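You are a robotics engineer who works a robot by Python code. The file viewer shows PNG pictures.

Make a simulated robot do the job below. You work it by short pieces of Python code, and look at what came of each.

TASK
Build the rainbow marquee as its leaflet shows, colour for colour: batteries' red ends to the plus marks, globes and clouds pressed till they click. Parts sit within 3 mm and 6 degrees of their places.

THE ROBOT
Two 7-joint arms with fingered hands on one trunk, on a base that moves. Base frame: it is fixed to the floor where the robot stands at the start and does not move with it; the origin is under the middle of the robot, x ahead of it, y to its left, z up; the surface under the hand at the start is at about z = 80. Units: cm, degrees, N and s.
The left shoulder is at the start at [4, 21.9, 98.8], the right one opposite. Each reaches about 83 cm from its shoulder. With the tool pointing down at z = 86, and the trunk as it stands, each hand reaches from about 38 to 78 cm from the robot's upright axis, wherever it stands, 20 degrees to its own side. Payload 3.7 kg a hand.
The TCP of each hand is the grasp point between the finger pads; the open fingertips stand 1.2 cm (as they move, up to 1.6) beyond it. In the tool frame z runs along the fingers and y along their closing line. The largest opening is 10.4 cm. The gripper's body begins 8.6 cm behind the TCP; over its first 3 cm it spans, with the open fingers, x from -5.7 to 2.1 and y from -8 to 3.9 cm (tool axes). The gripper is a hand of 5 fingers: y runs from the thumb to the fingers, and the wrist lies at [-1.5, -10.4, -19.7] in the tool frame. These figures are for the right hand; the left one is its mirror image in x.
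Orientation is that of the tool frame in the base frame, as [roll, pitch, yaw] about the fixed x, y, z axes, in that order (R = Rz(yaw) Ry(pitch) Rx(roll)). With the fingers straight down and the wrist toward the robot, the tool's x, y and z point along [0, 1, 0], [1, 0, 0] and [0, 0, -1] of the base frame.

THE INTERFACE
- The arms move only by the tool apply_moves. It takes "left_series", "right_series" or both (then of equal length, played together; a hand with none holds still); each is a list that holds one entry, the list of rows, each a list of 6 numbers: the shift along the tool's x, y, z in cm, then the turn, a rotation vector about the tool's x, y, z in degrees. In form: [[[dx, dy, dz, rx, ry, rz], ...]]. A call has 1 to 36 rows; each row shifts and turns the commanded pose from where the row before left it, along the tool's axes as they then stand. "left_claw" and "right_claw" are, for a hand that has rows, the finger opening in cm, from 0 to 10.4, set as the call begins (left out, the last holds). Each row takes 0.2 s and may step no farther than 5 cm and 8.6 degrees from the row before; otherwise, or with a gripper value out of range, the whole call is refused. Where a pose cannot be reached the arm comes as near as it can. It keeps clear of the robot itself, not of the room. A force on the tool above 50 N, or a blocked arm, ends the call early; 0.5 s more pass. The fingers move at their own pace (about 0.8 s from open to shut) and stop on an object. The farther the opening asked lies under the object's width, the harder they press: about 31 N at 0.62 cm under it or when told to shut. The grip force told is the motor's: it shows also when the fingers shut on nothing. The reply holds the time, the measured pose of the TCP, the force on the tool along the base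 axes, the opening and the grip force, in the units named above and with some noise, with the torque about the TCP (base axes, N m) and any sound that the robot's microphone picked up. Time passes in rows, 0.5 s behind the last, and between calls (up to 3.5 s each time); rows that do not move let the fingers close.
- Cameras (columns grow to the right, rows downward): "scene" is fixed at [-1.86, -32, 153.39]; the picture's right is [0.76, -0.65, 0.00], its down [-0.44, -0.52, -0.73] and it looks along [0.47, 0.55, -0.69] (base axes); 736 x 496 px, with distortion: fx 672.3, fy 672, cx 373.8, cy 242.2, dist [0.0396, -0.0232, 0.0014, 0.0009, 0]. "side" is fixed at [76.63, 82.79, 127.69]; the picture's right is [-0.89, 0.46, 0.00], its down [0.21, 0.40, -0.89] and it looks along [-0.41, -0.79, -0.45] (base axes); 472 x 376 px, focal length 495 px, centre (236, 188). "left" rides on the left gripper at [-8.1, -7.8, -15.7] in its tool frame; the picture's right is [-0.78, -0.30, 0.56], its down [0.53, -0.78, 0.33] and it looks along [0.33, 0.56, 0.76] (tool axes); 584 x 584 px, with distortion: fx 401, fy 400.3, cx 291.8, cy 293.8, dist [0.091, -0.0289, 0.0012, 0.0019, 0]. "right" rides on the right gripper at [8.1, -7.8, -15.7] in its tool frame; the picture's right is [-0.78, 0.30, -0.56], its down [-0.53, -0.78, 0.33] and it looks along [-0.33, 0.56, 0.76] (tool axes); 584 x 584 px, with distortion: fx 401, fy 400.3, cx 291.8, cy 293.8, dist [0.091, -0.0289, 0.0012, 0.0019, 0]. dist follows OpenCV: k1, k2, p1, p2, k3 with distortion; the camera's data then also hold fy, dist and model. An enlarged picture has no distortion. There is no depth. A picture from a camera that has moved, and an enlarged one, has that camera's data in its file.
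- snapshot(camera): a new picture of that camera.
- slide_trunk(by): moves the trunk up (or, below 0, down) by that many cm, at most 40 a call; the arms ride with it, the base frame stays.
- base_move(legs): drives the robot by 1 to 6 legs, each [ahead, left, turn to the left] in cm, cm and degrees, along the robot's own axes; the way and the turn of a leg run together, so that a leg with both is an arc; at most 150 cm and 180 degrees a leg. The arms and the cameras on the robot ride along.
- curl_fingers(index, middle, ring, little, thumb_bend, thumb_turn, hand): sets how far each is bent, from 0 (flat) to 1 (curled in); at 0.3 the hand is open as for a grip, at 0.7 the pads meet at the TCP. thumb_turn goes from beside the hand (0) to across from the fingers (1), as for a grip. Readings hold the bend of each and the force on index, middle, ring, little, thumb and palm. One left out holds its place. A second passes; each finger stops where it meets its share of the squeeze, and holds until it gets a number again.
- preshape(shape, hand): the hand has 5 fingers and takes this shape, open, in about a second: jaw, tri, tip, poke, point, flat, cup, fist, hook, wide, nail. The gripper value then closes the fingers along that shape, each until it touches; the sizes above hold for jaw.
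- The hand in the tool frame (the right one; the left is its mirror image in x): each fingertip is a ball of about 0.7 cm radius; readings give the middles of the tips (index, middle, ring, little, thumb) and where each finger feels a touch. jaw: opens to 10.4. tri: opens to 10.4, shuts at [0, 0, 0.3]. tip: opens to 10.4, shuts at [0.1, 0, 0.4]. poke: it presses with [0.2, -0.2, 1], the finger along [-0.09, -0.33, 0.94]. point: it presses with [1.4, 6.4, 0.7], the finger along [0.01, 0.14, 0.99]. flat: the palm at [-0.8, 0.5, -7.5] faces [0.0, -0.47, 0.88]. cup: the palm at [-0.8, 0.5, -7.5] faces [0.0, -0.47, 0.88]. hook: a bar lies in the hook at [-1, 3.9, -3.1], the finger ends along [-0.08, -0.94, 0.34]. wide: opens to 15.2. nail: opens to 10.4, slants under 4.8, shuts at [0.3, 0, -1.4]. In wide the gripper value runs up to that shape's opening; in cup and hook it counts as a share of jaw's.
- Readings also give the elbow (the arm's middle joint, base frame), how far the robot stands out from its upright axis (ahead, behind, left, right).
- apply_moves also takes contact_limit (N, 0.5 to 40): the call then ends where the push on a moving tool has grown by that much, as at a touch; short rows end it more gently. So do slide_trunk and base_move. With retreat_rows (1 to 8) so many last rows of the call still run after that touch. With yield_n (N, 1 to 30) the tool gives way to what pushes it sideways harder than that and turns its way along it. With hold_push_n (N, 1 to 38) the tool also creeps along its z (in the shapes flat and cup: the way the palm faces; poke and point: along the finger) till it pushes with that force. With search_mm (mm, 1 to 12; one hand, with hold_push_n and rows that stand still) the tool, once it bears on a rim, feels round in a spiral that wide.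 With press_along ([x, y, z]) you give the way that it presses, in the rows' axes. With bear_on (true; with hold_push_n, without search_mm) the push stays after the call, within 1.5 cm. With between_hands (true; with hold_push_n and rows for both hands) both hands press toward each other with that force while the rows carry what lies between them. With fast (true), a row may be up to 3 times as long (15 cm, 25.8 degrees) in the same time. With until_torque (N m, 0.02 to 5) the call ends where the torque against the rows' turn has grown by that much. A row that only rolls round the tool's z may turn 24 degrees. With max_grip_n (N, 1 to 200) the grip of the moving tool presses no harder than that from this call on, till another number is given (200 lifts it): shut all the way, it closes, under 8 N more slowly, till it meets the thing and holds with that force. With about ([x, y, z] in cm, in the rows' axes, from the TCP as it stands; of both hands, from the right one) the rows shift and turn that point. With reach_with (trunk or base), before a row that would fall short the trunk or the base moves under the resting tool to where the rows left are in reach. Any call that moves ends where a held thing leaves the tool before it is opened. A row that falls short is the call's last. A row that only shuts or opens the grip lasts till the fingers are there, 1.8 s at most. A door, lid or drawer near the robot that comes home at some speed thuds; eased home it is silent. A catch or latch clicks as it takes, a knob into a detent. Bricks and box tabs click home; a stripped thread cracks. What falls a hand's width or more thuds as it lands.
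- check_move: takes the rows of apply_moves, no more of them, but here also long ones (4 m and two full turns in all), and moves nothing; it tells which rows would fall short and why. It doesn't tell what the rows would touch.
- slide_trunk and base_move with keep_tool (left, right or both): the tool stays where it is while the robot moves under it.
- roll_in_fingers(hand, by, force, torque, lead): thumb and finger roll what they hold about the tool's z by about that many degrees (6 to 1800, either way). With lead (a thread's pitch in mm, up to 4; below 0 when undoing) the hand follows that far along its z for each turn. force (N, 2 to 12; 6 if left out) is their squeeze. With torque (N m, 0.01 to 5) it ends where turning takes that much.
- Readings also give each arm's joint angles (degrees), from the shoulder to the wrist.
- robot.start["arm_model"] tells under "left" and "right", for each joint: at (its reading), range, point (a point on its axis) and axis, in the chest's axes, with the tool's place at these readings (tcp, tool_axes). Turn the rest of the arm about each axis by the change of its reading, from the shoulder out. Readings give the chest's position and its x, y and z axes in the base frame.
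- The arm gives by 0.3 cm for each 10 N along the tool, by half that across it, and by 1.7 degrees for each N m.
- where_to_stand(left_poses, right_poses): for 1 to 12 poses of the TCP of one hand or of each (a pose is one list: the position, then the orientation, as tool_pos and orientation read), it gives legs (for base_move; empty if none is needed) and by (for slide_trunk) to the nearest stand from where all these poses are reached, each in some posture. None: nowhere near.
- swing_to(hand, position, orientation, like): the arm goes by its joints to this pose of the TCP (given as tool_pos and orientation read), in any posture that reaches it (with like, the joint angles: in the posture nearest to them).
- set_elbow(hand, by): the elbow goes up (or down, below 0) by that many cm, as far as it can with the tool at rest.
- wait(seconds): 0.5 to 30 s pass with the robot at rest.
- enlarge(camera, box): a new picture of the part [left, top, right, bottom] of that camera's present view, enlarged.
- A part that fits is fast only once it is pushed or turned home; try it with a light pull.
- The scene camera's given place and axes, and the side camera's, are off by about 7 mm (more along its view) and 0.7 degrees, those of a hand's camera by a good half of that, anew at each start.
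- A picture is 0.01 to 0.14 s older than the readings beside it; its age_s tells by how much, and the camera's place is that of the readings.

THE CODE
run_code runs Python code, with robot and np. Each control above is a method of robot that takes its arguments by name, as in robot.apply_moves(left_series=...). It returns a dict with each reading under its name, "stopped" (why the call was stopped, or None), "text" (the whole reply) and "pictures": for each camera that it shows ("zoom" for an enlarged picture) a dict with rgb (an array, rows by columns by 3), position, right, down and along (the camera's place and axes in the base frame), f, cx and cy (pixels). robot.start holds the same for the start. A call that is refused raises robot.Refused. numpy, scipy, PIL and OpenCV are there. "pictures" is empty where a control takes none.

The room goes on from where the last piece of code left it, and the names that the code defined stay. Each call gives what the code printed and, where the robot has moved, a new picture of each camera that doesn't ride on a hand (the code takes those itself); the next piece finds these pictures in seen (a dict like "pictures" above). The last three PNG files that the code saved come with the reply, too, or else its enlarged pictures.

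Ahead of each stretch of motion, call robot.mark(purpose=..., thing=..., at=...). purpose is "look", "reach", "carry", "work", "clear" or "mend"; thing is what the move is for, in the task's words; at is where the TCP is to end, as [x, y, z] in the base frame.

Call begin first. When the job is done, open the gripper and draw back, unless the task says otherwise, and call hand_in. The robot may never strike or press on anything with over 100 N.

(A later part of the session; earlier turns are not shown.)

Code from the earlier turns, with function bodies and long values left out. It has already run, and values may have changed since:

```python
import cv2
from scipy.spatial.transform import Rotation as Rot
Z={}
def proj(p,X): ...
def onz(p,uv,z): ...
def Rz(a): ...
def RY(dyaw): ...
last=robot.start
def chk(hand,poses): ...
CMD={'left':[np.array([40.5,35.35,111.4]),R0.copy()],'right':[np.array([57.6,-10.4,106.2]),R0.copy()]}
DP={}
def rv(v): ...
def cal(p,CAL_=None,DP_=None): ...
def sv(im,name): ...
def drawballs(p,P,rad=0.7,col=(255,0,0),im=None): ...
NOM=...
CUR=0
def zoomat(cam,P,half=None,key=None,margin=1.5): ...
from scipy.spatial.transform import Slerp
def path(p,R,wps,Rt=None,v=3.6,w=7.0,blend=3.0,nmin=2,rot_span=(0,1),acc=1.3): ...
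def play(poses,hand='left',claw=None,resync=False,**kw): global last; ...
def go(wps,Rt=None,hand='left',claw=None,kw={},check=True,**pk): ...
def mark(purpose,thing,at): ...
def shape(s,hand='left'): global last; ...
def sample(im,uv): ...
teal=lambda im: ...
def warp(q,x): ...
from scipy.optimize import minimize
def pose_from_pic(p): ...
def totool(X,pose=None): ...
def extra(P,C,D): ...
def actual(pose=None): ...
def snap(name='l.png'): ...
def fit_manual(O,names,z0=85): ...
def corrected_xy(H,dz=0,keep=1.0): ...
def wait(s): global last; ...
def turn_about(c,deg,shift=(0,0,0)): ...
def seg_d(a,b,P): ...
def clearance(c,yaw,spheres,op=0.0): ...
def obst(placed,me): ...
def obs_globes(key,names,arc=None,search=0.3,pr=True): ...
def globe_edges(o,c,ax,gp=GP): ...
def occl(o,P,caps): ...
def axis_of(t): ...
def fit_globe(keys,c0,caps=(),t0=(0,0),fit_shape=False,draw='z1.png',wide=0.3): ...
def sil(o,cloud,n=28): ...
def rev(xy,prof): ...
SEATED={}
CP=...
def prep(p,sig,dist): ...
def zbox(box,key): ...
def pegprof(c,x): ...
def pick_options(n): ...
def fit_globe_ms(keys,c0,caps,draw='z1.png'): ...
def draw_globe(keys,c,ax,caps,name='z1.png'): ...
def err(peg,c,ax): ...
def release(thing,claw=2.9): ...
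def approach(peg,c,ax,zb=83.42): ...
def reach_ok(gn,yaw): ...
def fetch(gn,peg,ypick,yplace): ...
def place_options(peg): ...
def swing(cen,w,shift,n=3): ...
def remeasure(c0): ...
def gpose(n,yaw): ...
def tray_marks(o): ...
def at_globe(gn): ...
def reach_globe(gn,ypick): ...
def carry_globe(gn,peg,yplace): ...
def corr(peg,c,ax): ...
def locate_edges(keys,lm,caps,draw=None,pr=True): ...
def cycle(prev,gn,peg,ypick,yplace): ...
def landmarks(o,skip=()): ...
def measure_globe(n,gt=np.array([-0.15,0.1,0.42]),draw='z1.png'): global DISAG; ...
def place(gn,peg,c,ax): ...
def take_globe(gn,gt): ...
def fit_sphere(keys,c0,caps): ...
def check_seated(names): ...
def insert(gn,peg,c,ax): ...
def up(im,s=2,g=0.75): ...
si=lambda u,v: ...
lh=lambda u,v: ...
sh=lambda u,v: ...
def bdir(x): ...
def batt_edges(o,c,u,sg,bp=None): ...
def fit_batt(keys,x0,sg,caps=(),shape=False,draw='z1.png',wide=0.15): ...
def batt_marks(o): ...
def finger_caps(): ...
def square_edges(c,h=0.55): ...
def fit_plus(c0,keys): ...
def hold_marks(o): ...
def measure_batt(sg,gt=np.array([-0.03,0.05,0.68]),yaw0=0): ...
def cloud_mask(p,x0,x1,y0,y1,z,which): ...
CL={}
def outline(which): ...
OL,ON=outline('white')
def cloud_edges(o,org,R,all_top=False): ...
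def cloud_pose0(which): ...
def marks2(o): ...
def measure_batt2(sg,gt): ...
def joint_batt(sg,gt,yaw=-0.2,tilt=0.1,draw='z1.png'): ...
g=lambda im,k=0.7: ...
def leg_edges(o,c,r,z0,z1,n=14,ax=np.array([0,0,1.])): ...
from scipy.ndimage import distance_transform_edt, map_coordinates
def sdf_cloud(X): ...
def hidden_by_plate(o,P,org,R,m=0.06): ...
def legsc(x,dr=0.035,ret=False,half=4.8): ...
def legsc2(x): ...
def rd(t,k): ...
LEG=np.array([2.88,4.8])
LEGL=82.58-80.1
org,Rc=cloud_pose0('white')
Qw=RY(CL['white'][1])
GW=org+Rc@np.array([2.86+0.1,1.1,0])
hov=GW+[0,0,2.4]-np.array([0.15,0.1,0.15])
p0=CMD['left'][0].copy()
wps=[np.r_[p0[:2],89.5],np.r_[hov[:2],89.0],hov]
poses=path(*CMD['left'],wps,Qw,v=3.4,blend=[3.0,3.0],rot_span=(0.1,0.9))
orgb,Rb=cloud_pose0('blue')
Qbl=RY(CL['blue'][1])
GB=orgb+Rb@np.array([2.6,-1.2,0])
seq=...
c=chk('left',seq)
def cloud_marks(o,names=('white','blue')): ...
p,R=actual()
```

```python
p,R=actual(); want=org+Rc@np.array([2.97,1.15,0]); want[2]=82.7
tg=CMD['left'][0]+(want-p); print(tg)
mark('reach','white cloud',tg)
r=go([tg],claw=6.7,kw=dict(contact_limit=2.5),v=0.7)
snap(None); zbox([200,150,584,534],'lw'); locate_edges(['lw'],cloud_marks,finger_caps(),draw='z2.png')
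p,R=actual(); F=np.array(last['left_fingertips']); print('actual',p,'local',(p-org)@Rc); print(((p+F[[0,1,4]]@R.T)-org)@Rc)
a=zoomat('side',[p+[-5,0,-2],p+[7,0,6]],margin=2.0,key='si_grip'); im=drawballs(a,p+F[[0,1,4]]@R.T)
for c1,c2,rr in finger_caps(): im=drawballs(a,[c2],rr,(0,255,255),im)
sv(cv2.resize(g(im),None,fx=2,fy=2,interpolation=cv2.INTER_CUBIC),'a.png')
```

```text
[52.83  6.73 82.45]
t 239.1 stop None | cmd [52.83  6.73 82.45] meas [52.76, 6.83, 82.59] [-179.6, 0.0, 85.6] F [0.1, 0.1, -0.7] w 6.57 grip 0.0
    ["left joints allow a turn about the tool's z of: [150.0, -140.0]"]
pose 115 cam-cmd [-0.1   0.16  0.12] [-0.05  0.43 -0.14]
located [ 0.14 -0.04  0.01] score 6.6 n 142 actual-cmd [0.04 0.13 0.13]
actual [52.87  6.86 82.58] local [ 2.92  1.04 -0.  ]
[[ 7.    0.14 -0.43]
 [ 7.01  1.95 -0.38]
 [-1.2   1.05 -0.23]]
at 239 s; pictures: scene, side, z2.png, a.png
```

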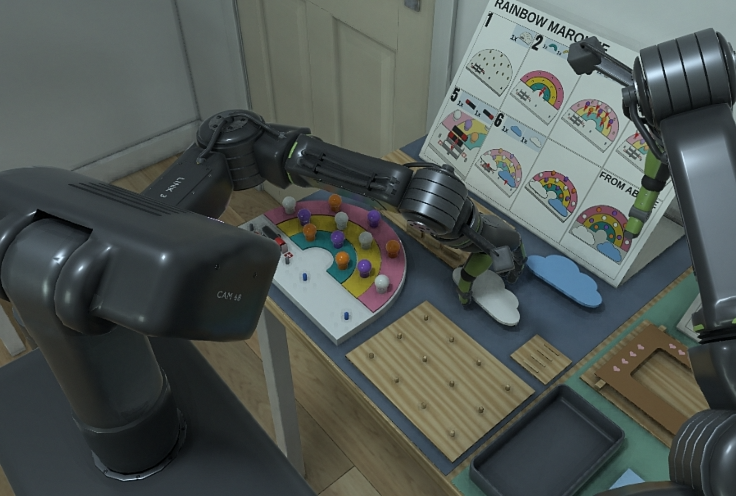

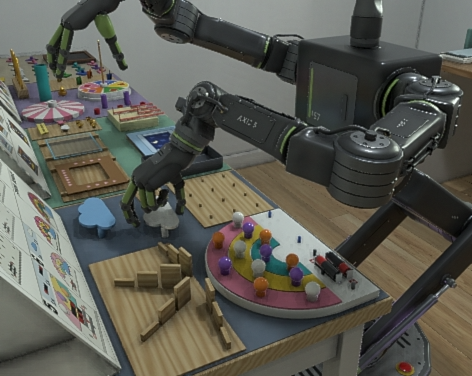

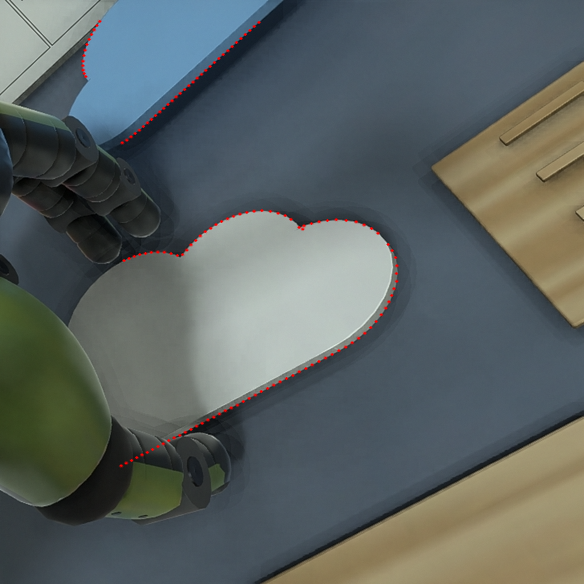

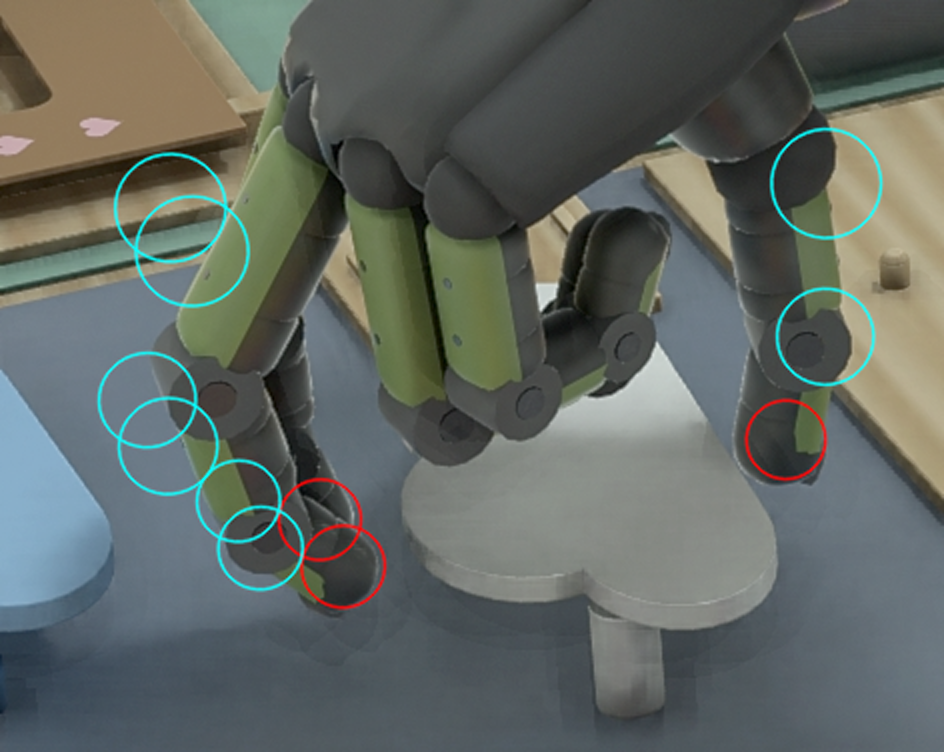

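```python
p,Q=CMD['left']; p=p+[0.03,0,0.08]
r=play([(p,Q),(p,Q),(p,Q)],claw=4.0,max_grip_n=14); print(np.array(r['left_fingertips'])[[0,1,4]],r['left_finger forces'],r['left_touch'])

def cloud_model(o,x):
    """x: origin xyz, rotvec deg (world) -> edge points, normals, weights"""
    R=rv(x[3:6]); org=np.array(x[:3]); P,N,f,Pt=cloud_edges(o,org,R); Ps=[P]; Ns=[N]; Ws=[np.ones(len(P))]
    Nl=np.c_[ON,np.zeros(len(ON))]@R.T; Tg=np.cross(R[:,2],Nl); n=np.cross(Tg,Pt-o); n/=np.linalg.norm(n,axis=1)[:,None]
    Ps.append(Pt); Ns.append(n); Ws.append(np.where(f,0.6,0.0))
    for sg in (-1,1):
        c=org+R@np.array([LEG[0],sg*LEG[1],-LEGL]); Pl,Nl_=leg_edges(o,c,0.585,0.05,1.6,n=12,ax=R[:,2]); Ps.append(Pl); Ns.append(Nl_); Ws.append(np.full(len(Pl),1.0))
    return np.vstack(Ps),np.vstack(Ns),np.concatenate(Ws)
def cloud_vis(q,x,caps):
    o=q['position']; P,N,W=cloud_model(o,x); R=rv(x[3:6]); org=np.array(x[:3]); n=len(OL); H,Wd=q['rgb'].shape[:2]
    uv=proj(q,P); ok=(uv[:,0]>8)&(uv[:,0]<Wd-8)&(uv[:,1]>8)&(uv[:,1]<H-8)
    if len(caps): ok&=occl(o,P,caps)>0
    ok[2*n:]&=~hidden_by_plate(o,P[2*n:],org,R,0.06)
    # lower edges hidden by other lobes
    ol=(o-org)@R; Pl=(P[:n]-org)@R; t=(0-Pl[:,2])/(ol[2]-Pl[:,2]); X=Pl+(ol-Pl)*t[:,None]; ok[:n]&=sdf_cloud(X)>-0.06
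    if q.get('cam')=='left':
        r0=proj(cal(dict(NOM['left'],pose=q['pose'])),P); ok&=~((r0[:,0]<278)&(r0[:,1]>200))
    if q.get('mask') is not None: ok&=sample(q['mask'][...,None].astype(np.float32),uv)[:,0]>0.5
    return W*ok
def fit_cloud(keys,x0,caps=(),draw='z1.png',wide=0.15,free=(0,1,2,3,4,5)):
    V=[cal(Z[k]) for k in keys]; sc=np.array([1,1,1,15,20,12.]); x0=np.array(x0,float); free=list(free); y=np.zeros(len(free))
    ctr=np.array([LEG[0],0,0])
    def full(y):
        d=np.zeros(6); d[free]=y; d*=sc; R0=rv(x0[3:]); R=rv(d[3:])@R0; c=x0[:3]+R0@ctr+d[:3]
        return np.r_[c-R@ctr,Rot.from_matrix(R).as_rotvec(degrees=True)]
    def score(y,ims,dr,Ws):
        x=full(y); tot=0; n=0
        for q,im,W in zip(V,ims,Ws):
            P,N,_=cloud_model(q['position'],x); k=W>0
            if not k.any(): continue
            gg=np.linalg.norm(sample(im,proj(q,P[k]+N[k]*dr))-sample(im,proj(q,P[k]-N[k]*dr)),axis=1); tot+=(np.sqrt(np.minimum(gg,60))*W[k]).sum(); n+=W.sum()
        return -tot/n
    for sig,dr,st,reps in ((0.07,0.11,wide,2),(0.03,0.055,0.07,2),(0.013,0.035,0.04,3)):
        ims=[prep(q,sig,np.linalg.norm(x0[:3]-q['position'])) for q in V]; Ws=[cloud_vis(q,full(y),caps) for q in V]
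        for i in range(reps):
            s=minimize(score,y,args=(ims,dr,Ws),method='Nelder-Mead',options=dict(initial_simplex=y+np.vstack([np.zeros(len(y)),np.eye(len(y))*st*(-1)**i]),xatol=0.002,fatol=1e-3,maxfev=500)); y=s.x
    x=full(y); out=[]
    for q,W in zip(V,Ws):
        im=np.ascontiguousarray(g(q['rgb'],0.75)); k_=560/im.shape[0]; im=cv2.resize(im,None,fx=k_,fy=k_,interpolation=cv2.INTER_CUBIC); P,N,_=cloud_model(q['position'],x)
        for uv in (proj(q,P[W>0])+0.5)*k_-0.5: cv2.circle(im,tuple(np.round(uv*16).astype(int).tolist()),14,(255,0,0),-1,cv2.LINE_AA,4)
        out.append(im)
    if draw: sv(np.hstack(out),draw)
    return x,-s.fun
def feet(x): R=rv(x[3:6]); return np.array([x[:3]+R@np.array([LEG[0],sg*LEG[1],-LEGL]) for sg in (1,-1)])
def cloud_pics(x,cams=('scene','side','left'),margin=1.0):
    R=rv(x[3:6]); P=np.vstack([x[:3]+np.c_[OL,np.zeros(len(OL))]@R.T,feet(x)])
    for c in cams: zoomat(c,P,margin=margin,key=c+'_c')
snap(None); zbox([200,150,584,534],'lw'); locate_edges(['lw'],lambda o:cloud_marks(o,('blue',))+batt_marks(o)[:0],finger_caps(),draw=None); print(DP[CUR]); 
DP[CUR]=DP[CUR-1].copy()
x0=np.r_[org,0,0,CL['white'][1]]; cloud_pics(x0)
x,s_=fit_cloud(['side_c','left_c'],x0,finger_caps()); print(x,s_,feet(x))
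```

```text
t 240.5 stop None | cmd [52.86  6.73 82.53] meas [52.9, 6.83, 82.63] [-179.6, 0.1, 85.6] F [0.6, -1.2, -0.2] w 4.97 grip 14.2
    ["left joints allow a turn about the tool's z of: [150.0, -140.0]"]
[[-0.87  3.18  0.38]
 [ 0.88  3.33  0.4 ]
 [ 0.   -3.38  0.36]] [6.4, 7.6, 0.1, 0.0, 13.9, 0.0] [[-0.79, 2.72, 0.45], [0.86, 2.84, 0.39], None, None, [0.0, -2.86, 0.35]]
pose 116 cam-cmd [-0.03  0.19  0.24] [-0.    0.36 -0.18]
located [ 0.01 -0.03  0.02] score 6.75 n 49 actual-cmd [-0.02  0.16  0.26]
[ 0.01 -0.03  0.02  0.    0.    0.  ]
[50.15  6.01 82.76  0.57  0.71 -3.5 ] 5.352739016733857 [[53.28 10.65 80.29]
 [52.7   1.07 80.2 ]]
at 241 s; pictures: scene, side, z1.png
```

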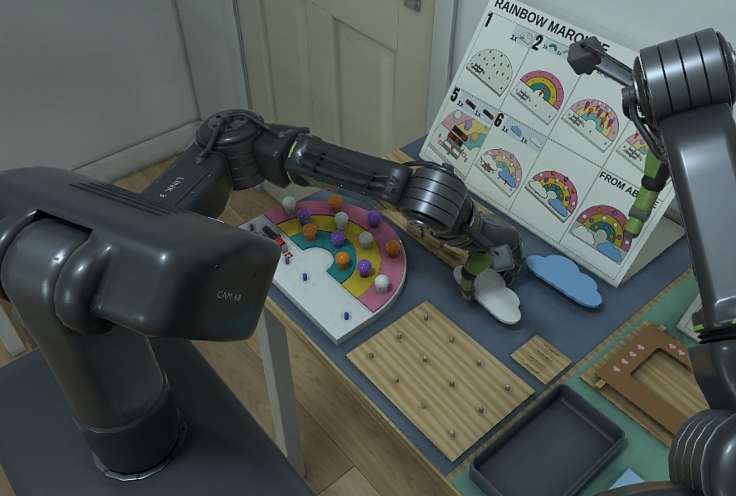

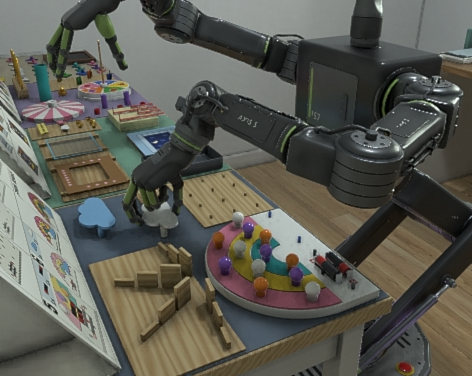

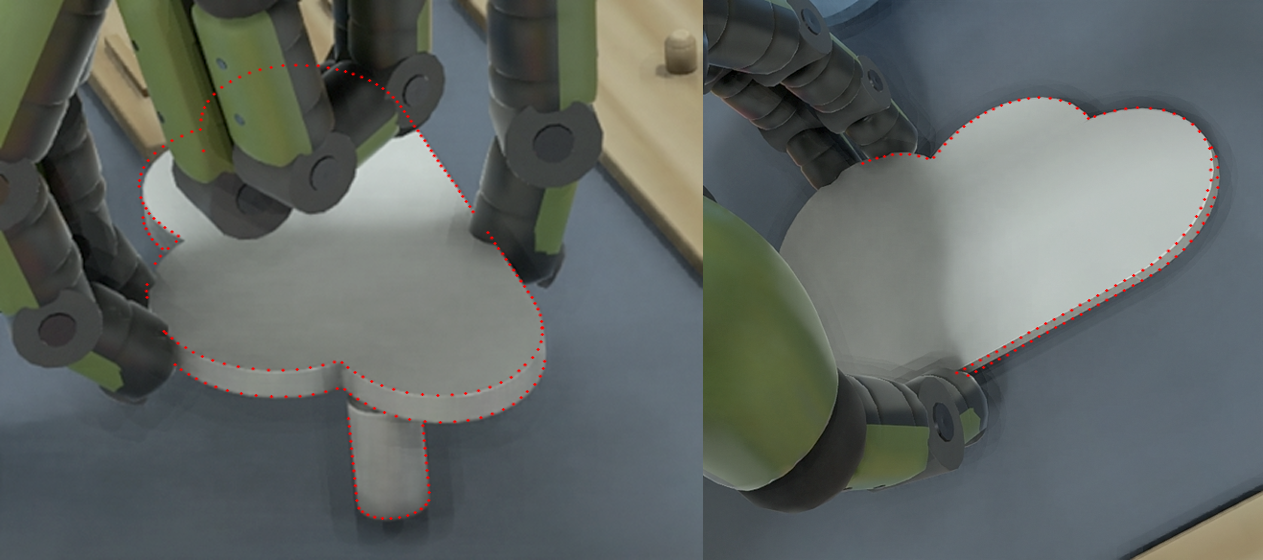

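```python
def cloud_target(a,b,zfoot):
    A,B_=CP[a],CP[b]; yaw=np.degrees(np.arctan2(-(A[0]-B_[0]),A[1]-B_[1])); R=Rz(yaw); c=(A+B_)/2
    o_=np.r_[c[:2],zfoot]-R@np.array([LEG[0],0,-LEGL]); return o_,R
def hand_for(x,o_,Rt):
    """command pose that takes the cloud from measured x to (o_,Rt)"""
    p,Q=CMD['left']; Rm=rv(x[3:6]); dR=Rt@Rm.T; pa=actual()[0]
    return (o_+dR@(pa-x[:3]))-(pa-p),dR@Q
pa,Ra=actual(); REL=(Ra.T@(x[:3]-pa),Ra.T@rv(x[3:6])); print(REL[0])
ot,Rt=cloud_target('grey1','grey2',83.35)
# keep the hand upright; correct yaw only for now
xs_=x.copy(); xs_[3:5]=0
hp,hQ=hand_for(xs_,ot,Rt); print(hp,Rot.from_matrix(hQ@RY(0).T).as_rotvec(degrees=True))
p0=CMD['left'][0].copy()
wps=[p0+[0,0,6.8],np.r_[hp[:2],p0[2]+6.8],hp]
poses=path(*CMD['left'],wps,hQ,v=3.0,blend=[3.0,2.5],rot_span=(0.15,0.85))
c=chk('left',poses); print(len(poses),c['text'][:200]); print(np.round([p for p,_ in poses],1))
assert 'every row is in reach' in c['text']
mark('carry','white cloud',hp)
r=play(poses); print(r['left_finger forces'])
snap('a.png')
```

```text
[-1.09 -2.75  0.03]
[34.19 35.41 85.6 ] [ 0.   0.  -0.8]
17 every row is in reach
left fingertips at the last pose, as now bent (base frame): [[37.4, 34.5, 85.3], [37.5, 36.3, 85.3], [33.5, 37.8, 92.0], [33.6, 39.0, 92.5], [30.8, 35.5, 85.4]]
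[[52.9  6.7 83.4]
 [52.9  6.7 85.5]
 [52.6  7.1 88.3]
 [51.2  9.3 89.3]
 [49.6 11.7 89.3]
 [48.1 14.1 89.3]
 [46.5 16.5 89.3]
 [45.  18.9 89.3]
 [43.4 21.3 89.3]
 [41.8 23.7 89.3]
 [40.3 26.1 89.3]
 [38.7 28.5 89.3]
 [37.1 30.9 89.3]
 [35.6 33.3 89.3]
 [34.3 35.2 88.1]
 [34.2 35.4 86.2]
 [34.2 35.4 85.6]]
t 245.0 stop None | cmd [34.19 35.41 85.6 ] meas [34.22, 35.42, 85.58] [-179.7, -0.1, 89.4] F [-0.5, -0.1, 0.4] w 4.94 grip 13.7
    ["left joints allow a turn about the tool's z of: [210.0, -120.0]"]
[6.3, 7.4, 0.0, 0.0, 13.6, 0.0]
pose 117 cam-cmd [0.18 0.02 0.11] [-0.02  0.15  0.27]
at 245 s; pictures: scene, side, a.png
```

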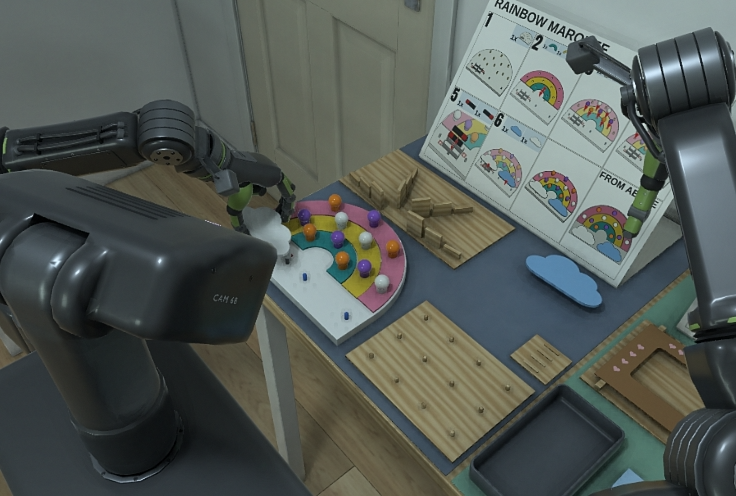

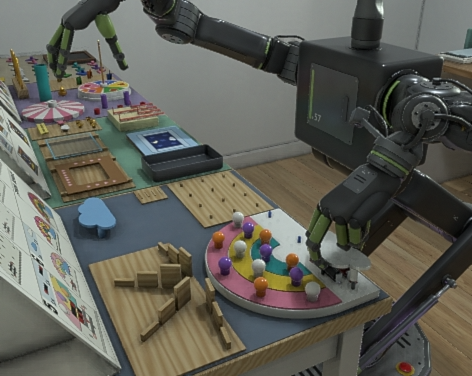

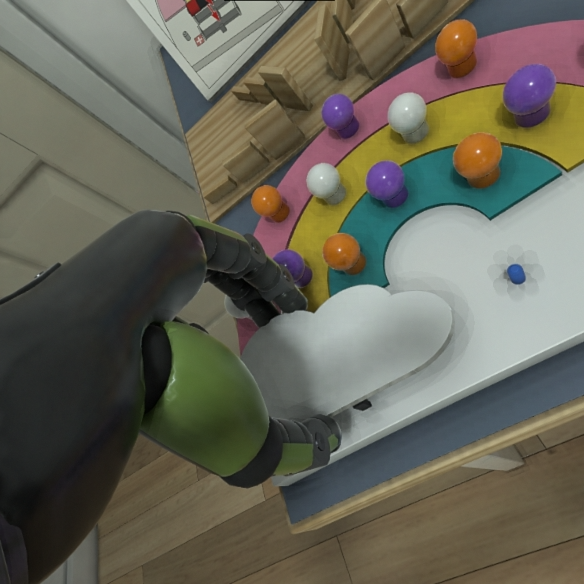

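```python
print(SEATED)
def hand_caps():
    p,R=actual(); F=np.array(last['left_fingertips'],float); caps=[]
    for i in (0,1):
        t=F[i]+[0,0.1,-0.1]; d=t+[0,1.15,-0.6]; pp=d+[0,0.7,-2.4]; caps+=[(t,d,0.75),(d,pp,0.85),(pp,np.array([pp[0],2.2,-8.]),1.0)]
    t=F[4]+[0,-0.15,-0.1]; j=t+[0,-0.6,-1.8]; caps+=[(t,j,0.9),(j,j+[0,0.2,-3],1.0)]
    for i in (2,3):
        t=F[i]; d=t+[0,0.6,1.5]; pp=t+[0,2.6,2.4]; caps+=[(t,d,0.9),(d,pp,1.0),(pp,pp+[0,0.2,-4],1.0)]
    return [(p+R@a,p+R@b,r) for a,b,r in caps]
def pred_cloud():
    pa,Ra=actual(); return np.r_[pa+Ra@REL[0],Rot.from_matrix(Ra@REL[1]).as_rotvec(degrees=True)]
def cloud_caps(x):
    R=rv(x[3:6]); return [(x[:3]+R@np.array([1.7,-4.5,-0.25]),x[:3]+R@np.array([1.7,4.5,-0.25]),1.9),(x[:3]+R@np.array([3,-2.2,-0.25]),x[:3]+R@np.array([3,1.6,-0.25]),2.5)]
def peg_marks(o): return [l for l in hold_marks(o) if 'blue' in l[0] or 'grey' in l[0]]
print([l[0] for l in hold_marks(np.array([26,27,100.]))],[l[0] for l in landmarks(np.array([26,27,100.]))])
```

```text
{'T2': array([42.31, 27.51, 83.62]), 'T1': array([40.01, 31.5 , 83.62]), 'Y1': array([41.44, 34.82, 83.62]), 'T3': array([40.01, 23.53, 83.62]), 'Y2': array([45.37, 30.44, 83.62]), 'Y3': array([45.36, 24.57, 83.62]), 'Y4': array([41.43, 20.2 , 83.62]), 'P3': array([49.52, 27.5 , 83.62]), 'P1': array([41.38, 38.76, 83.62]), 'P2': array([47.28, 34.45, 83.62]), 'P4': array([47.25, 20.56, 83.62]), 'P5': array([41.36, 16.28, 83.62])}
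['far', 'near', 'cp', 'cp', 'cp', 'cp'] ['P1', 'P2', 'P3', 'P4', 'P5', 'Y1', 'Y2', 'Y3', 'Y4', 'T1', 'T2', 'T3', 'cp', 'cp', 'cp', 'cp']
at 245 s; pictures: none, as the robot has not moved
```

```python
def locate6(key,lm,caps,draw='z2.png'):
    locate_edges([key],lm,caps,pr=False); x0=DP[CUR].copy()
    q=cal(Z[key]); o=q['position']; L=lm(o); P=np.vstack([l[1] for l in L]); N=np.vstack([l[2] for l in L]); H,W=q['rgb'].shape[:2]
    uv=proj(q,P); ok=(uv[:,0]>12)&(uv[:,0]<W-12)&(uv[:,1]>12)&(uv[:,1]<H-12)&(occl(o,P,caps)>0)
    r0=proj(cal(dict(NOM['left'],pose=CUR)),P); ok&=~((r0[:,0]<278)&(r0[:,1]>200)); P,N=P[ok],N[ok]
    im=prep(q,0.015,22); sc=np.array([1,1,1,4,4,4.])
    def score(y):
        DP[CUR]=x0+y*sc; qq=cal(Z[key])
        gg=np.linalg.norm(sample(im,proj(qq,P+N*0.035))-sample(im,proj(qq,P-N*0.035)),axis=1); return -np.sqrt(np.minimum(gg,60)).mean()+0.5*((y[3:]*4)**2).sum()
    y=np.zeros(6); s0=score(y)
    for i in range(3):
        s=minimize(score,y,method='Nelder-Mead',options=dict(initial_simplex=y+np.vstack([np.zeros(6),np.eye(6)*0.025*(-1)**i]),xatol=0.002,fatol=1e-4,maxfev=500)); y=s.x
    DP[CUR]=x0+y*sc; print('located',x0[:3],round(-s0,2),'->',DP[CUR],round(-s.fun,2),'n',len(P),'actual-cmd',actual()[0]-CMD['left'][0])
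    if draw:
        qq=cal(Z[key]); a=np.ascontiguousarray(qq['rgb'].copy())
        for uv in proj(qq,P): cv2.circle(a,tuple(np.round(uv*16).astype(int).tolist()),12,(255,0,0),-1,cv2.LINE_AA,4)
        sv(a,draw)
def measure_cloud(box,cams=('scene','side','left'),x0=None,extra=(),wide=0.1):
    snap(None); zbox(box,'lw'); xp=pred_cloud() if x0 is None else x0
    locate6('lw',landmarks,hand_caps()+cloud_caps(xp)+list(extra))
    xp=pred_cloud() if x0 is None else x0; cloud_pics(xp)
    x,s_=fit_cloud([c+'_c' for c in cams],xp,hand_caps(),wide=wide); print('pred',xp,'\nfit ',x,round(s_,2),'\nfeet',feet(x).tolist()); return x
x=measure_cloud([220,20,584,384],cams=('side','left'))
sv(g(Z['scene_c']['rgb']),'a.png')
```

```text
pose 117 cam-cmd [0.18 0.02 0.11] [-0.02  0.15  0.27]
located [ 0.02  0.04 -0.01] 5.32 -> [ 0.04  0.07  0.02 -0.03  0.17 -0.15] 5.4 n 221 actual-cmd [0.21 0.09 0.13]
pred [31.64 34.44 85.72  0.53  0.68  0.2 ] 
fit  [31.7  34.48 85.67  2.28  0.7   0.03] 5.35 
feet [[34.54659662847995, 39.372616839041996, 83.35170117353186], [34.54946449255227, 29.780203207172633, 82.97013533323371]]
at 245 s; pictures: z2.png, z1.png, a.png
```

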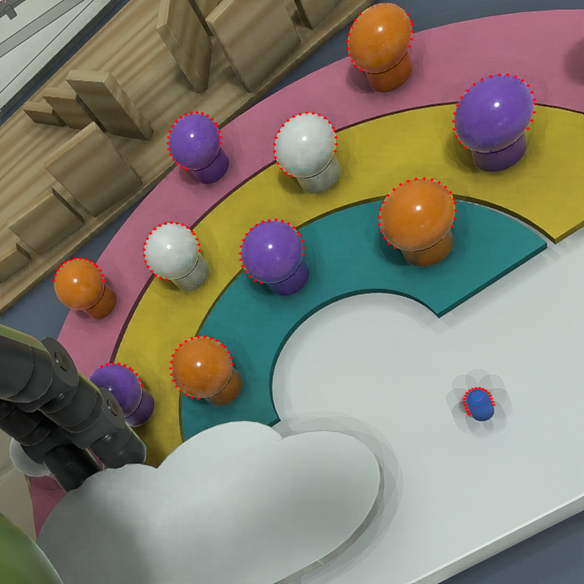

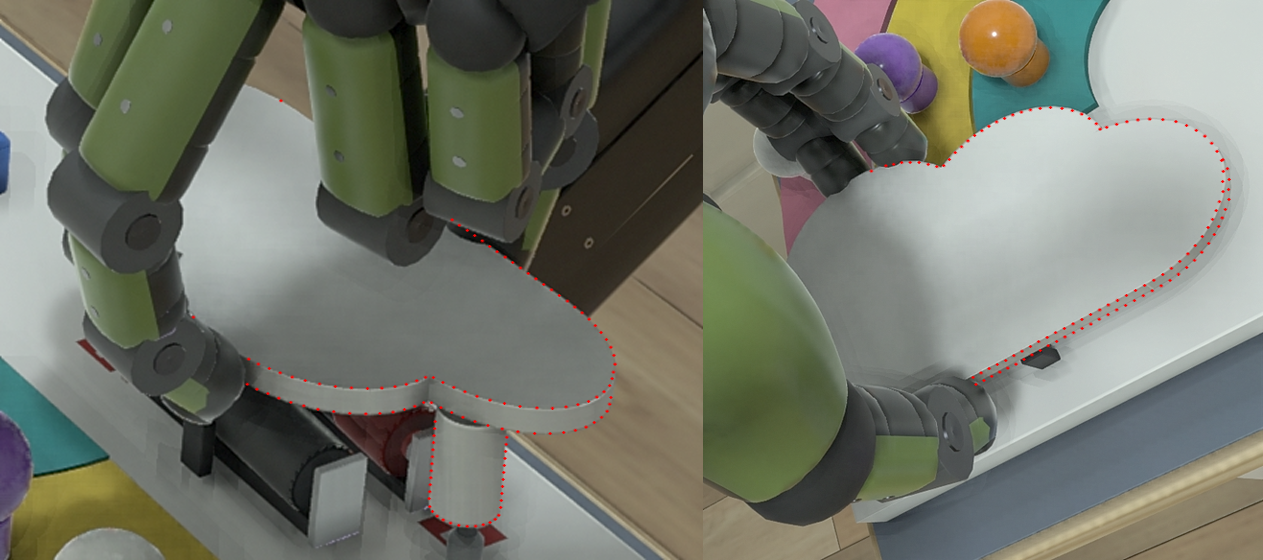

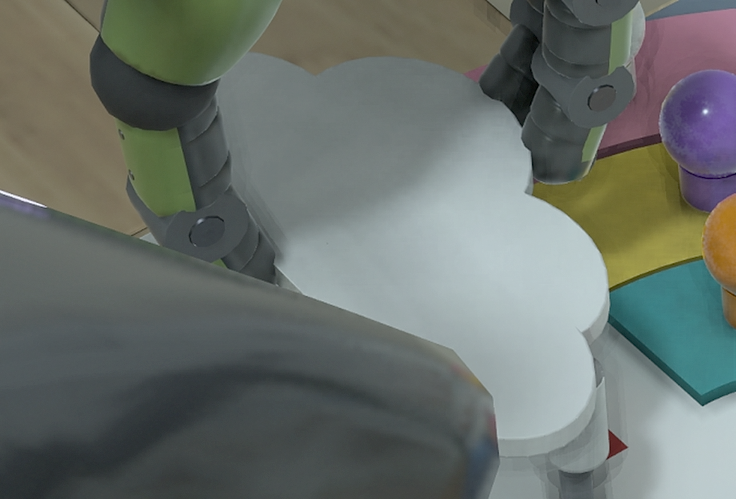

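```python
# head outline in the raw scene picture (pixels), kept for later views
qz=cal(Z['scene_c']); qn=cal(dict(NOM['scene'],pose=CUR))
hp_=np.array([(0,183),(200,255),(300,287),(460,345),(497,395),(503,450),(495,498),(0,498)],float)
HEAD=np.array([proj(qn,onz(qz,uv,85.))[0] for uv in hp_]); print(HEAD.round(1))
def add_mask(key,poly=None):
    q=cal(Z[key]); qn=cal(dict(NOM['scene'],pose=CUR)); m=np.ones(q['rgb'].shape[:2],np.uint8)
    uv=np.array([proj(q,onz(qn,u,85.))[0] for u in (HEAD if poly is None else poly)]); cv2.fillPoly(m,[np.round(uv).astype(np.int32)],0); m=cv2.erode(m,np.ones((9,9),np.uint8)); Z[key]['mask']=m
add_mask('scene_c')
x,s_=fit_cloud(['scene_c','side_c','left_c'],x,hand_caps(),wide=0.08); print(x,s_,feet(x))
x2,s_=fit_cloud(['scene_c','side_c'],x,hand_caps(),wide=0.08,draw=None); print(x2,s_,feet(x2))
def leg_views(x,names):
    f=feet(x); outs=[]
    for cam,i in (('side',0),('scene',1)):
        c=CP[names[i]]; a=zoomat(cam,[c+[0,0,0.7]],margin=1.8,key=cam+'_leg'); q=cal(a); im=np.ascontiguousarray(g(a['rgb'],0.7))
        cu=proj(q,c+[0,0,0.7])[0]; hw=int(2.0*q['f']/np.linalg.norm(c-q['position'])); k_=560/(2*hw)
        im=cv2.resize(cv2.getRectSubPix(im,(2*hw,2*hw),tuple(float(v) for v in cu)),(560,560),interpolation=cv2.INTER_CUBIC)
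        P1=leg_edges(q['position'],f[i],0.585,0.05,1.6,n=10,ax=rv(x[3:6])[:,2])[0]; P2=sil(q['position'],rev(c[:2],[(0.33,c[2]-0.55),(0.33,c[2]+0.37),(0.29,c[2]+0.53),(0.2,c[2]+0.67)]),24)[0]
        for P,col in ((P1,(255,0,0)),(P2,(0,255,0))):
            for uv in (proj(q,P)-cu)*k_+279.5: cv2.circle(im,tuple(np.round(uv*16).astype(int).tolist()),16,col,-1,cv2.LINE_AA,4)
        outs.append(im)
    sv(np.hstack(outs),'b.png')
leg_views(x,('grey1','grey2'))
```

```text
[[215.  222.7]
 [240.1 231.7]
 [252.6 235.7]
 [272.6 242.9]
 [277.2 249.1]
 [277.9 256. ]
 [276.9 262. ]
 [215.  262. ]]
Traceback (most recent call last):
  File "code133", line 10, in <module>
    x,s_=fit_cloud(['scene_c','side_c','left_c'],x,hand_caps(),wide=0.08); print(x,s_,feet(x))
         ~~~~~~~~~^^^^^^^^^^^^^^^^^^^^^^^^^^^^^^^^^^^^^^^^^^^^^^^^^^^^^^^
  File "code129", line 38, in fit_cloud
    ims=[prep(q,sig,np.linalg.norm(x0[:3]-q['position'])) for q in V]; Ws=[cloud_vis(q,full(y),caps) for q in V]
                                                                           ~~~~~~~~~^^^^^^^^^^^^^^^^
  File "code129", line 22, in cloud_vis
    if q.get('mask') is not None: ok&=sample(q['mask'][...,None].astype(np.float32),uv)[:,0]>0.5
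                                      ~~~~~~^^^^^^^^^^^^^^^^^^^^^^^^^^^^^^^^^^^^^^^^^^^
  File "code18", line 3, in sample
    def sample(im,uv): return np.stack([map_coordinates(im[...,c],[uv[:,1],uv[:,0]],order=1,mode='nearest') for c in range(3)],-1)
                                                        ~~^^^^^^^
IndexError: index 1 is out of bounds for axis 2 with size 1
at 245 s; pictures: none, as the robot has not moved
```

```python
def cloud_vis(q,x,caps):
    o=q['position']; P,N,W=cloud_model(o,x); R=rv(x[3:6]); org=np.array(x[:3]); n=len(OL); H,Wd=q['rgb'].shape[:2]
    uv=proj(q,P); ok=(uv[:,0]>8)&(uv[:,0]<Wd-8)&(uv[:,1]>8)&(uv[:,1]<H-8)
    if len(caps): ok&=occl(o,P,caps)>0
    ok[2*n:]&=~hidden_by_plate(o,P[2*n:],org,R,0.06)
    ol=(o-org)@R; Pl=(P[:n]-org)@R; t=(0-Pl[:,2])/(ol[2]-Pl[:,2]); X=Pl+(ol-Pl)*t[:,None]; ok[:n]&=sdf_cloud(X)>-0.06
    if q.get('cam')=='left':
        r0=proj(cal(dict(NOM['left'],pose=q['pose'])),P); ok&=~((r0[:,0]<278)&(r0[:,1]>200))
    if q.get('mask') is not None: ok&=map_coordinates(q['mask'].astype(np.float32),[uv[:,1],uv[:,0]],order=1,mode='nearest')>0.5
    return W*ok
x,s_=fit_cloud(['scene_c','side_c','left_c'],x,hand_caps(),wide=0.08); print(x,s_,feet(x))
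x2,s_=fit_cloud(['scene_c','side_c'],x,hand_caps(),wide=0.08,draw=None); print(x2,s_,feet(x2))
def leg_views(x,names):
    f=feet(x); outs=[]
    for cam,i in (('side',0),('scene',1)):
        c=CP[names[i]]; a=zoomat(cam,[c+[0,0,0.7]],margin=1.8,key=cam+'_leg'); q=cal(a); im=np.ascontiguousarray(g(a['rgb'],0.7))
        cu=proj(q,c+[0,0,0.7])[0]; hw=int(2.0*q['f']/np.linalg.norm(c-q['position'])); k_=560/(2*hw)
        im=cv2.resize(cv2.getRectSubPix(im,(2*hw,2*hw),tuple(float(v) for v in cu)),(560,560),interpolation=cv2.INTER_CUBIC)
        P1=leg_edges(q['position'],f[i],0.585,0.05,1.6,n=10,ax=rv(x[3:6])[:,2])[0]; P2=sil(q['position'],rev(c[:2],[(0.33,c[2]-0.55),(0.33,c[2]+0.37),(0.29,c[2]+0.53),(0.2,c[2]+0.67)]),24)[0]
        for P,col in ((P1,(255,0,0)),(P2,(0,255,0))):
            for uv in (proj(q,P)-cu)*k_+279.5: cv2.circle(im,tuple(np.round(uv*16).astype(int).tolist()),16,col,-1,cv2.LINE_AA,4)
        outs.append(im)
    sv(np.hstack(outs),'b.png')
leg_views(x,('grey1','grey2'))
```

```text
[31.72 34.49 85.66  2.46  0.36  0.06] 5.306284798643049 [[34.58 39.39 83.37]
 [34.58 29.8  82.96]]
[31.73 34.5  85.67  2.46  0.54  0.16] 5.523254485540275 [[34.58 39.41 83.38]
 [34.6  29.82 82.96]]
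at 245 s; pictures: b.png
```

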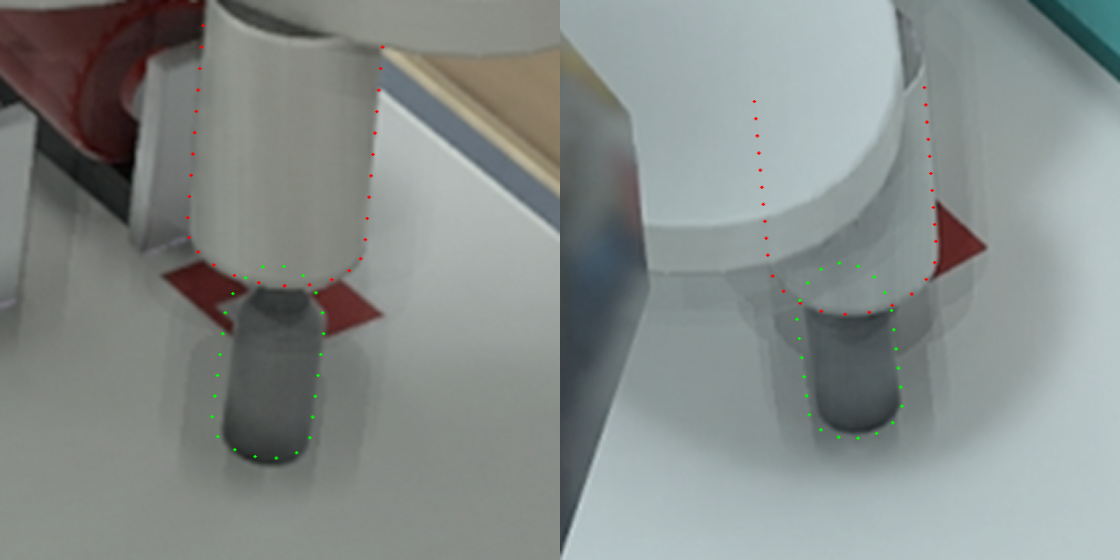

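```python
pa,Ra=actual(); REL=(Ra.T@(x[:3]-pa),Ra.T@rv(x[3:6]))
ot,Rt=cloud_target('grey1','grey2',83.02)
hp,hQ=hand_for(x,ot+[-0.01,0,0],Rt); print(hp-CMD['left'][0],Rot.from_matrix(hQ@CMD['left'][1].T).as_rotvec(degrees=True))
mark('carry','white cloud',hp)
p,Q=CMD['left']; sl=Slerp([0,1],Rot.from_matrix([Q,hQ]))
r=play([(p+(hp-p)*[0.5,0.5,0.1],sl(0.5).as_matrix()),(p+(hp-p)*[1,1,0.5],hQ),(hp,hQ)],contact_limit=2.5)
def measure_cloud(box,cams=('scene','side','left'),x0=None,extra=(),wide=0.1):
    snap(None); zbox(box,'lw'); xp=pred_cloud() if x0 is None else x0
    locate6('lw',landmarks,hand_caps()+cloud_caps(xp)+list(extra),draw=None)
    xp=pred_cloud() if x0 is None else x0; cloud_pics(xp); add_mask('scene_c')
    x,s_=fit_cloud([c+'_c' for c in cams],xp,hand_caps(),wide=wide); print('pred',xp,'\nfit ',x,round(s_,2),'\nfeet',feet(x).round(2).tolist()); return x
x=measure_cloud([220,20,584,384]); leg_views(x,('grey1','grey2'))
```

```text
[-0.19  0.03 -0.19] [-2.46 -0.35 -0.15]
t 245.8 stop None | cmd [34.   35.43 85.41] meas [34.17, 35.5, 85.72] [179.6, 2.3, 89.4] F [-0.6, -0.5, -0.1] w 4.94 grip 13.8
    ["left joints allow a turn about the tool's z of: [210.0, -60.0]"]
pose 118 cam-cmd [0.15 0.02 0.23] [ 0.18 -0.11  0.28]
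located [0.04 0.04 0.02] 5.25 -> [ 0.05  0.05  0.05 -0.05  0.17 -0.06] 5.28 n 228 actual-cmd [0.2  0.07 0.29]
pred [31.51 34.49 85.64  0.18 -0.25  0.02] 
fit  [31.49 34.49 85.66  0.11  0.01 -0.07] 5.31 
feet [[34.38, 39.29, 83.19], [34.37, 29.69, 83.17]]
at 246 s; pictures: scene, side, b.png
```

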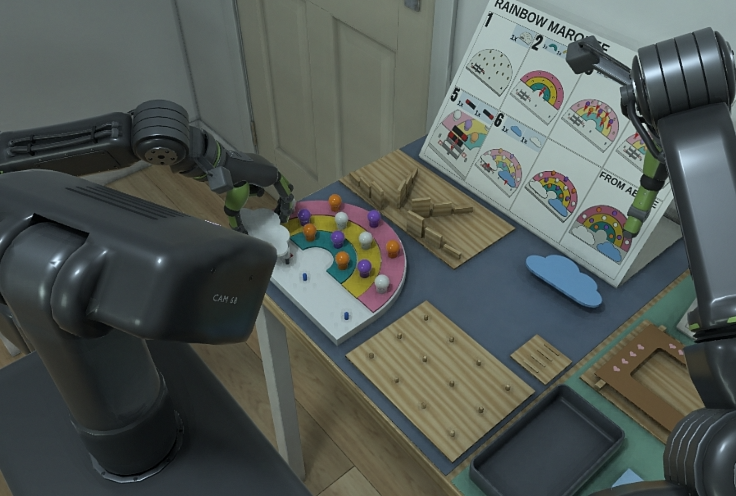

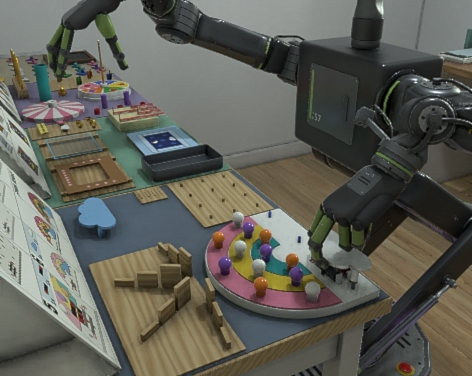

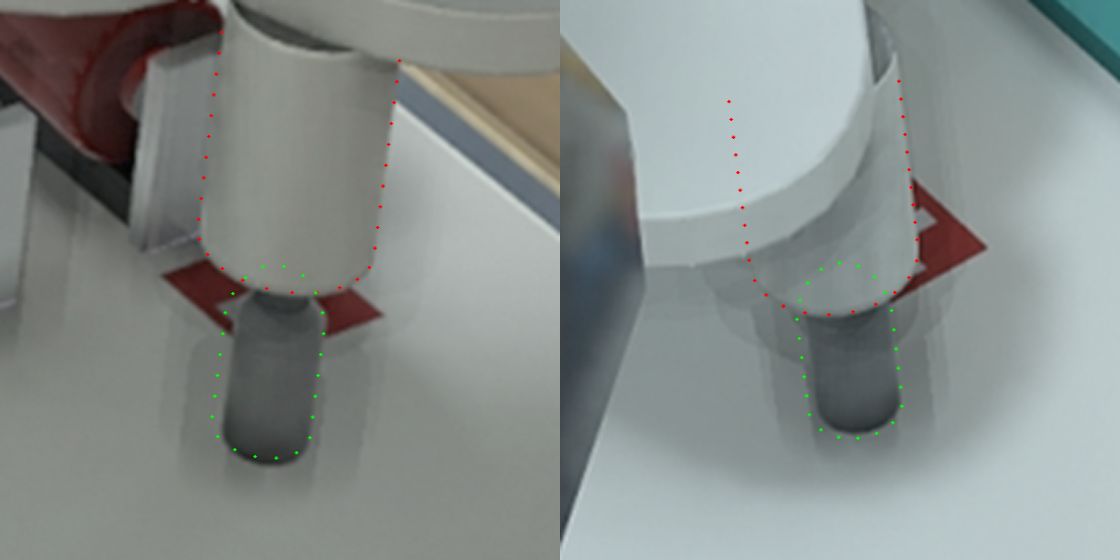

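```python
pa,Ra=actual(); REL=(Ra.T@(x[:3]-pa),Ra.T@rv(x[3:6]))
p,Q=CMD['left']; p=p.copy()
mark('carry','white cloud',p+[0,0,-1.5])
r=play([(p+[0.02,0.02,-z],Q) for z in np.arange(0.2,1.41,0.2)],contact_limit=4); print(r['left_finger forces'])
x=measure_cloud([220,20,584,384]); leg_views(x,('grey1','grey2'))
```

```text
t 247.5 stop None | cmd [34.02 35.45 84.01] meas [34.02, 35.59, 84.13] [179.6, 2.3, 89.4] F [1.3, 0.2, 1.6] w 4.94 grip 13.6
    ["left joints allow a turn about the tool's z of: [210.0, -60.0]"]
[7.3, 8.6, 0.0, 0.0, 13.0, 0.0]
pose 119 cam-cmd [-0.01  0.06  0.23] [ 0.16 -0.12  0.4 ]
located [ 0.14 -0.01 -0.05] 5.27 -> [ 0.17  0.02 -0.01 -0.01  0.2  -0.12] 5.33 n 213 actual-cmd [0.15 0.08 0.22]
pred [31.47 34.52 84.19  0.13  0.03 -0.01] 
fit  [31.5  34.56 84.21 -0.   -0.16 -0.06] 4.7 
feet [[34.39, 39.36, 81.74], [34.38, 29.76, 81.74]]
at 247 s; pictures: scene, side, b.png
```

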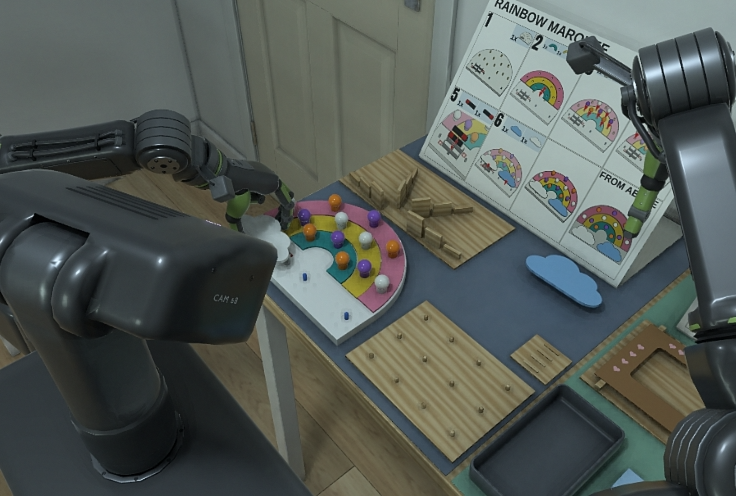

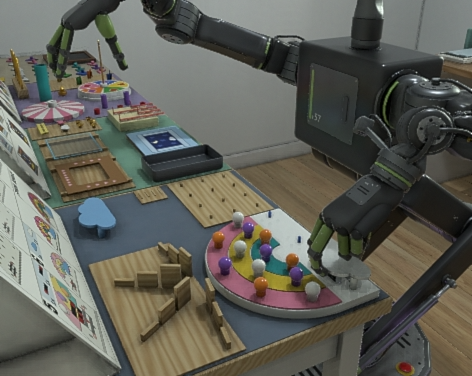

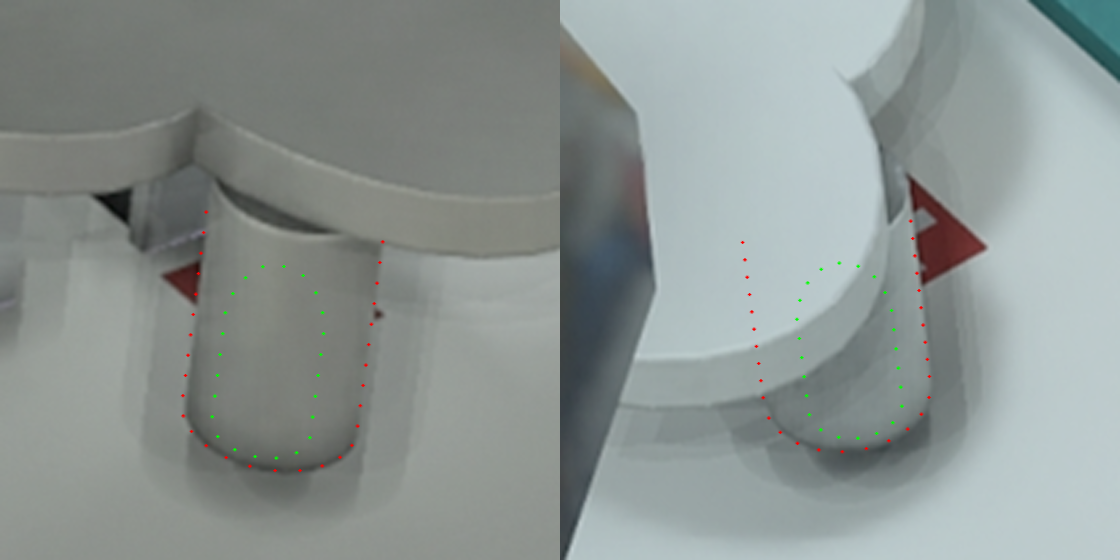

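```python
p,Q=CMD['left']; p=p.copy()
mark('work','white cloud',p+[0,0,-0.6])
r=play([(p+[0,0,-z],Q) for z in np.arange(0.15,0.76,0.15)],contact_limit=12); print(r['left_finger forces'],np.array(r['left_fingertips'])[[0,1,4]],r['left_touch'])
x=measure_cloud([220,20,584,384],x0=x+[0,0,-0.08,0,0,0]); leg_views(x,('grey1','grey2'))
```

```text
t 248.8 stop None | cmd [34.02 35.45 83.26] meas [34.1, 35.63, 83.9] [179.4, 2.6, 89.1] F [2.2, 1.5, 10.8] w 4.98 grip 14.1
    ["left joints allow a turn about the tool's z of: [210.0, -120.0]", 'heard: snap']
[6.8, 8.2, 0.0, 0.0, 14.2, 0.0] [[-0.87  3.18  0.38]
 [ 0.94  3.4   0.4 ]
 [-0.01 -3.29  0.28]] [[-0.81, 2.73, 0.41], [0.82, 3.04, 0.27], None, None, [-0.03, -2.83, 0.28]]
pose 120 cam-cmd [0.07 0.04 0.65] [-0.11 -0.26  0.13]
located [0.09 0.   0.05] 5.29 -> [ 0.11  0.03  0.07 -0.07  0.13 -0.12] 5.33 n 214 actual-cmd [0.18 0.07 0.72]
pred [31.5  34.56 84.13 -0.   -0.16 -0.06] 
fit  [31.55 34.56 84.09  0.15 -0.14  0.14] 4.78 
feet [[34.43, 39.37, 81.63], [34.45, 29.77, 81.6]]
at 249 s; pictures: scene, side, b.png
```

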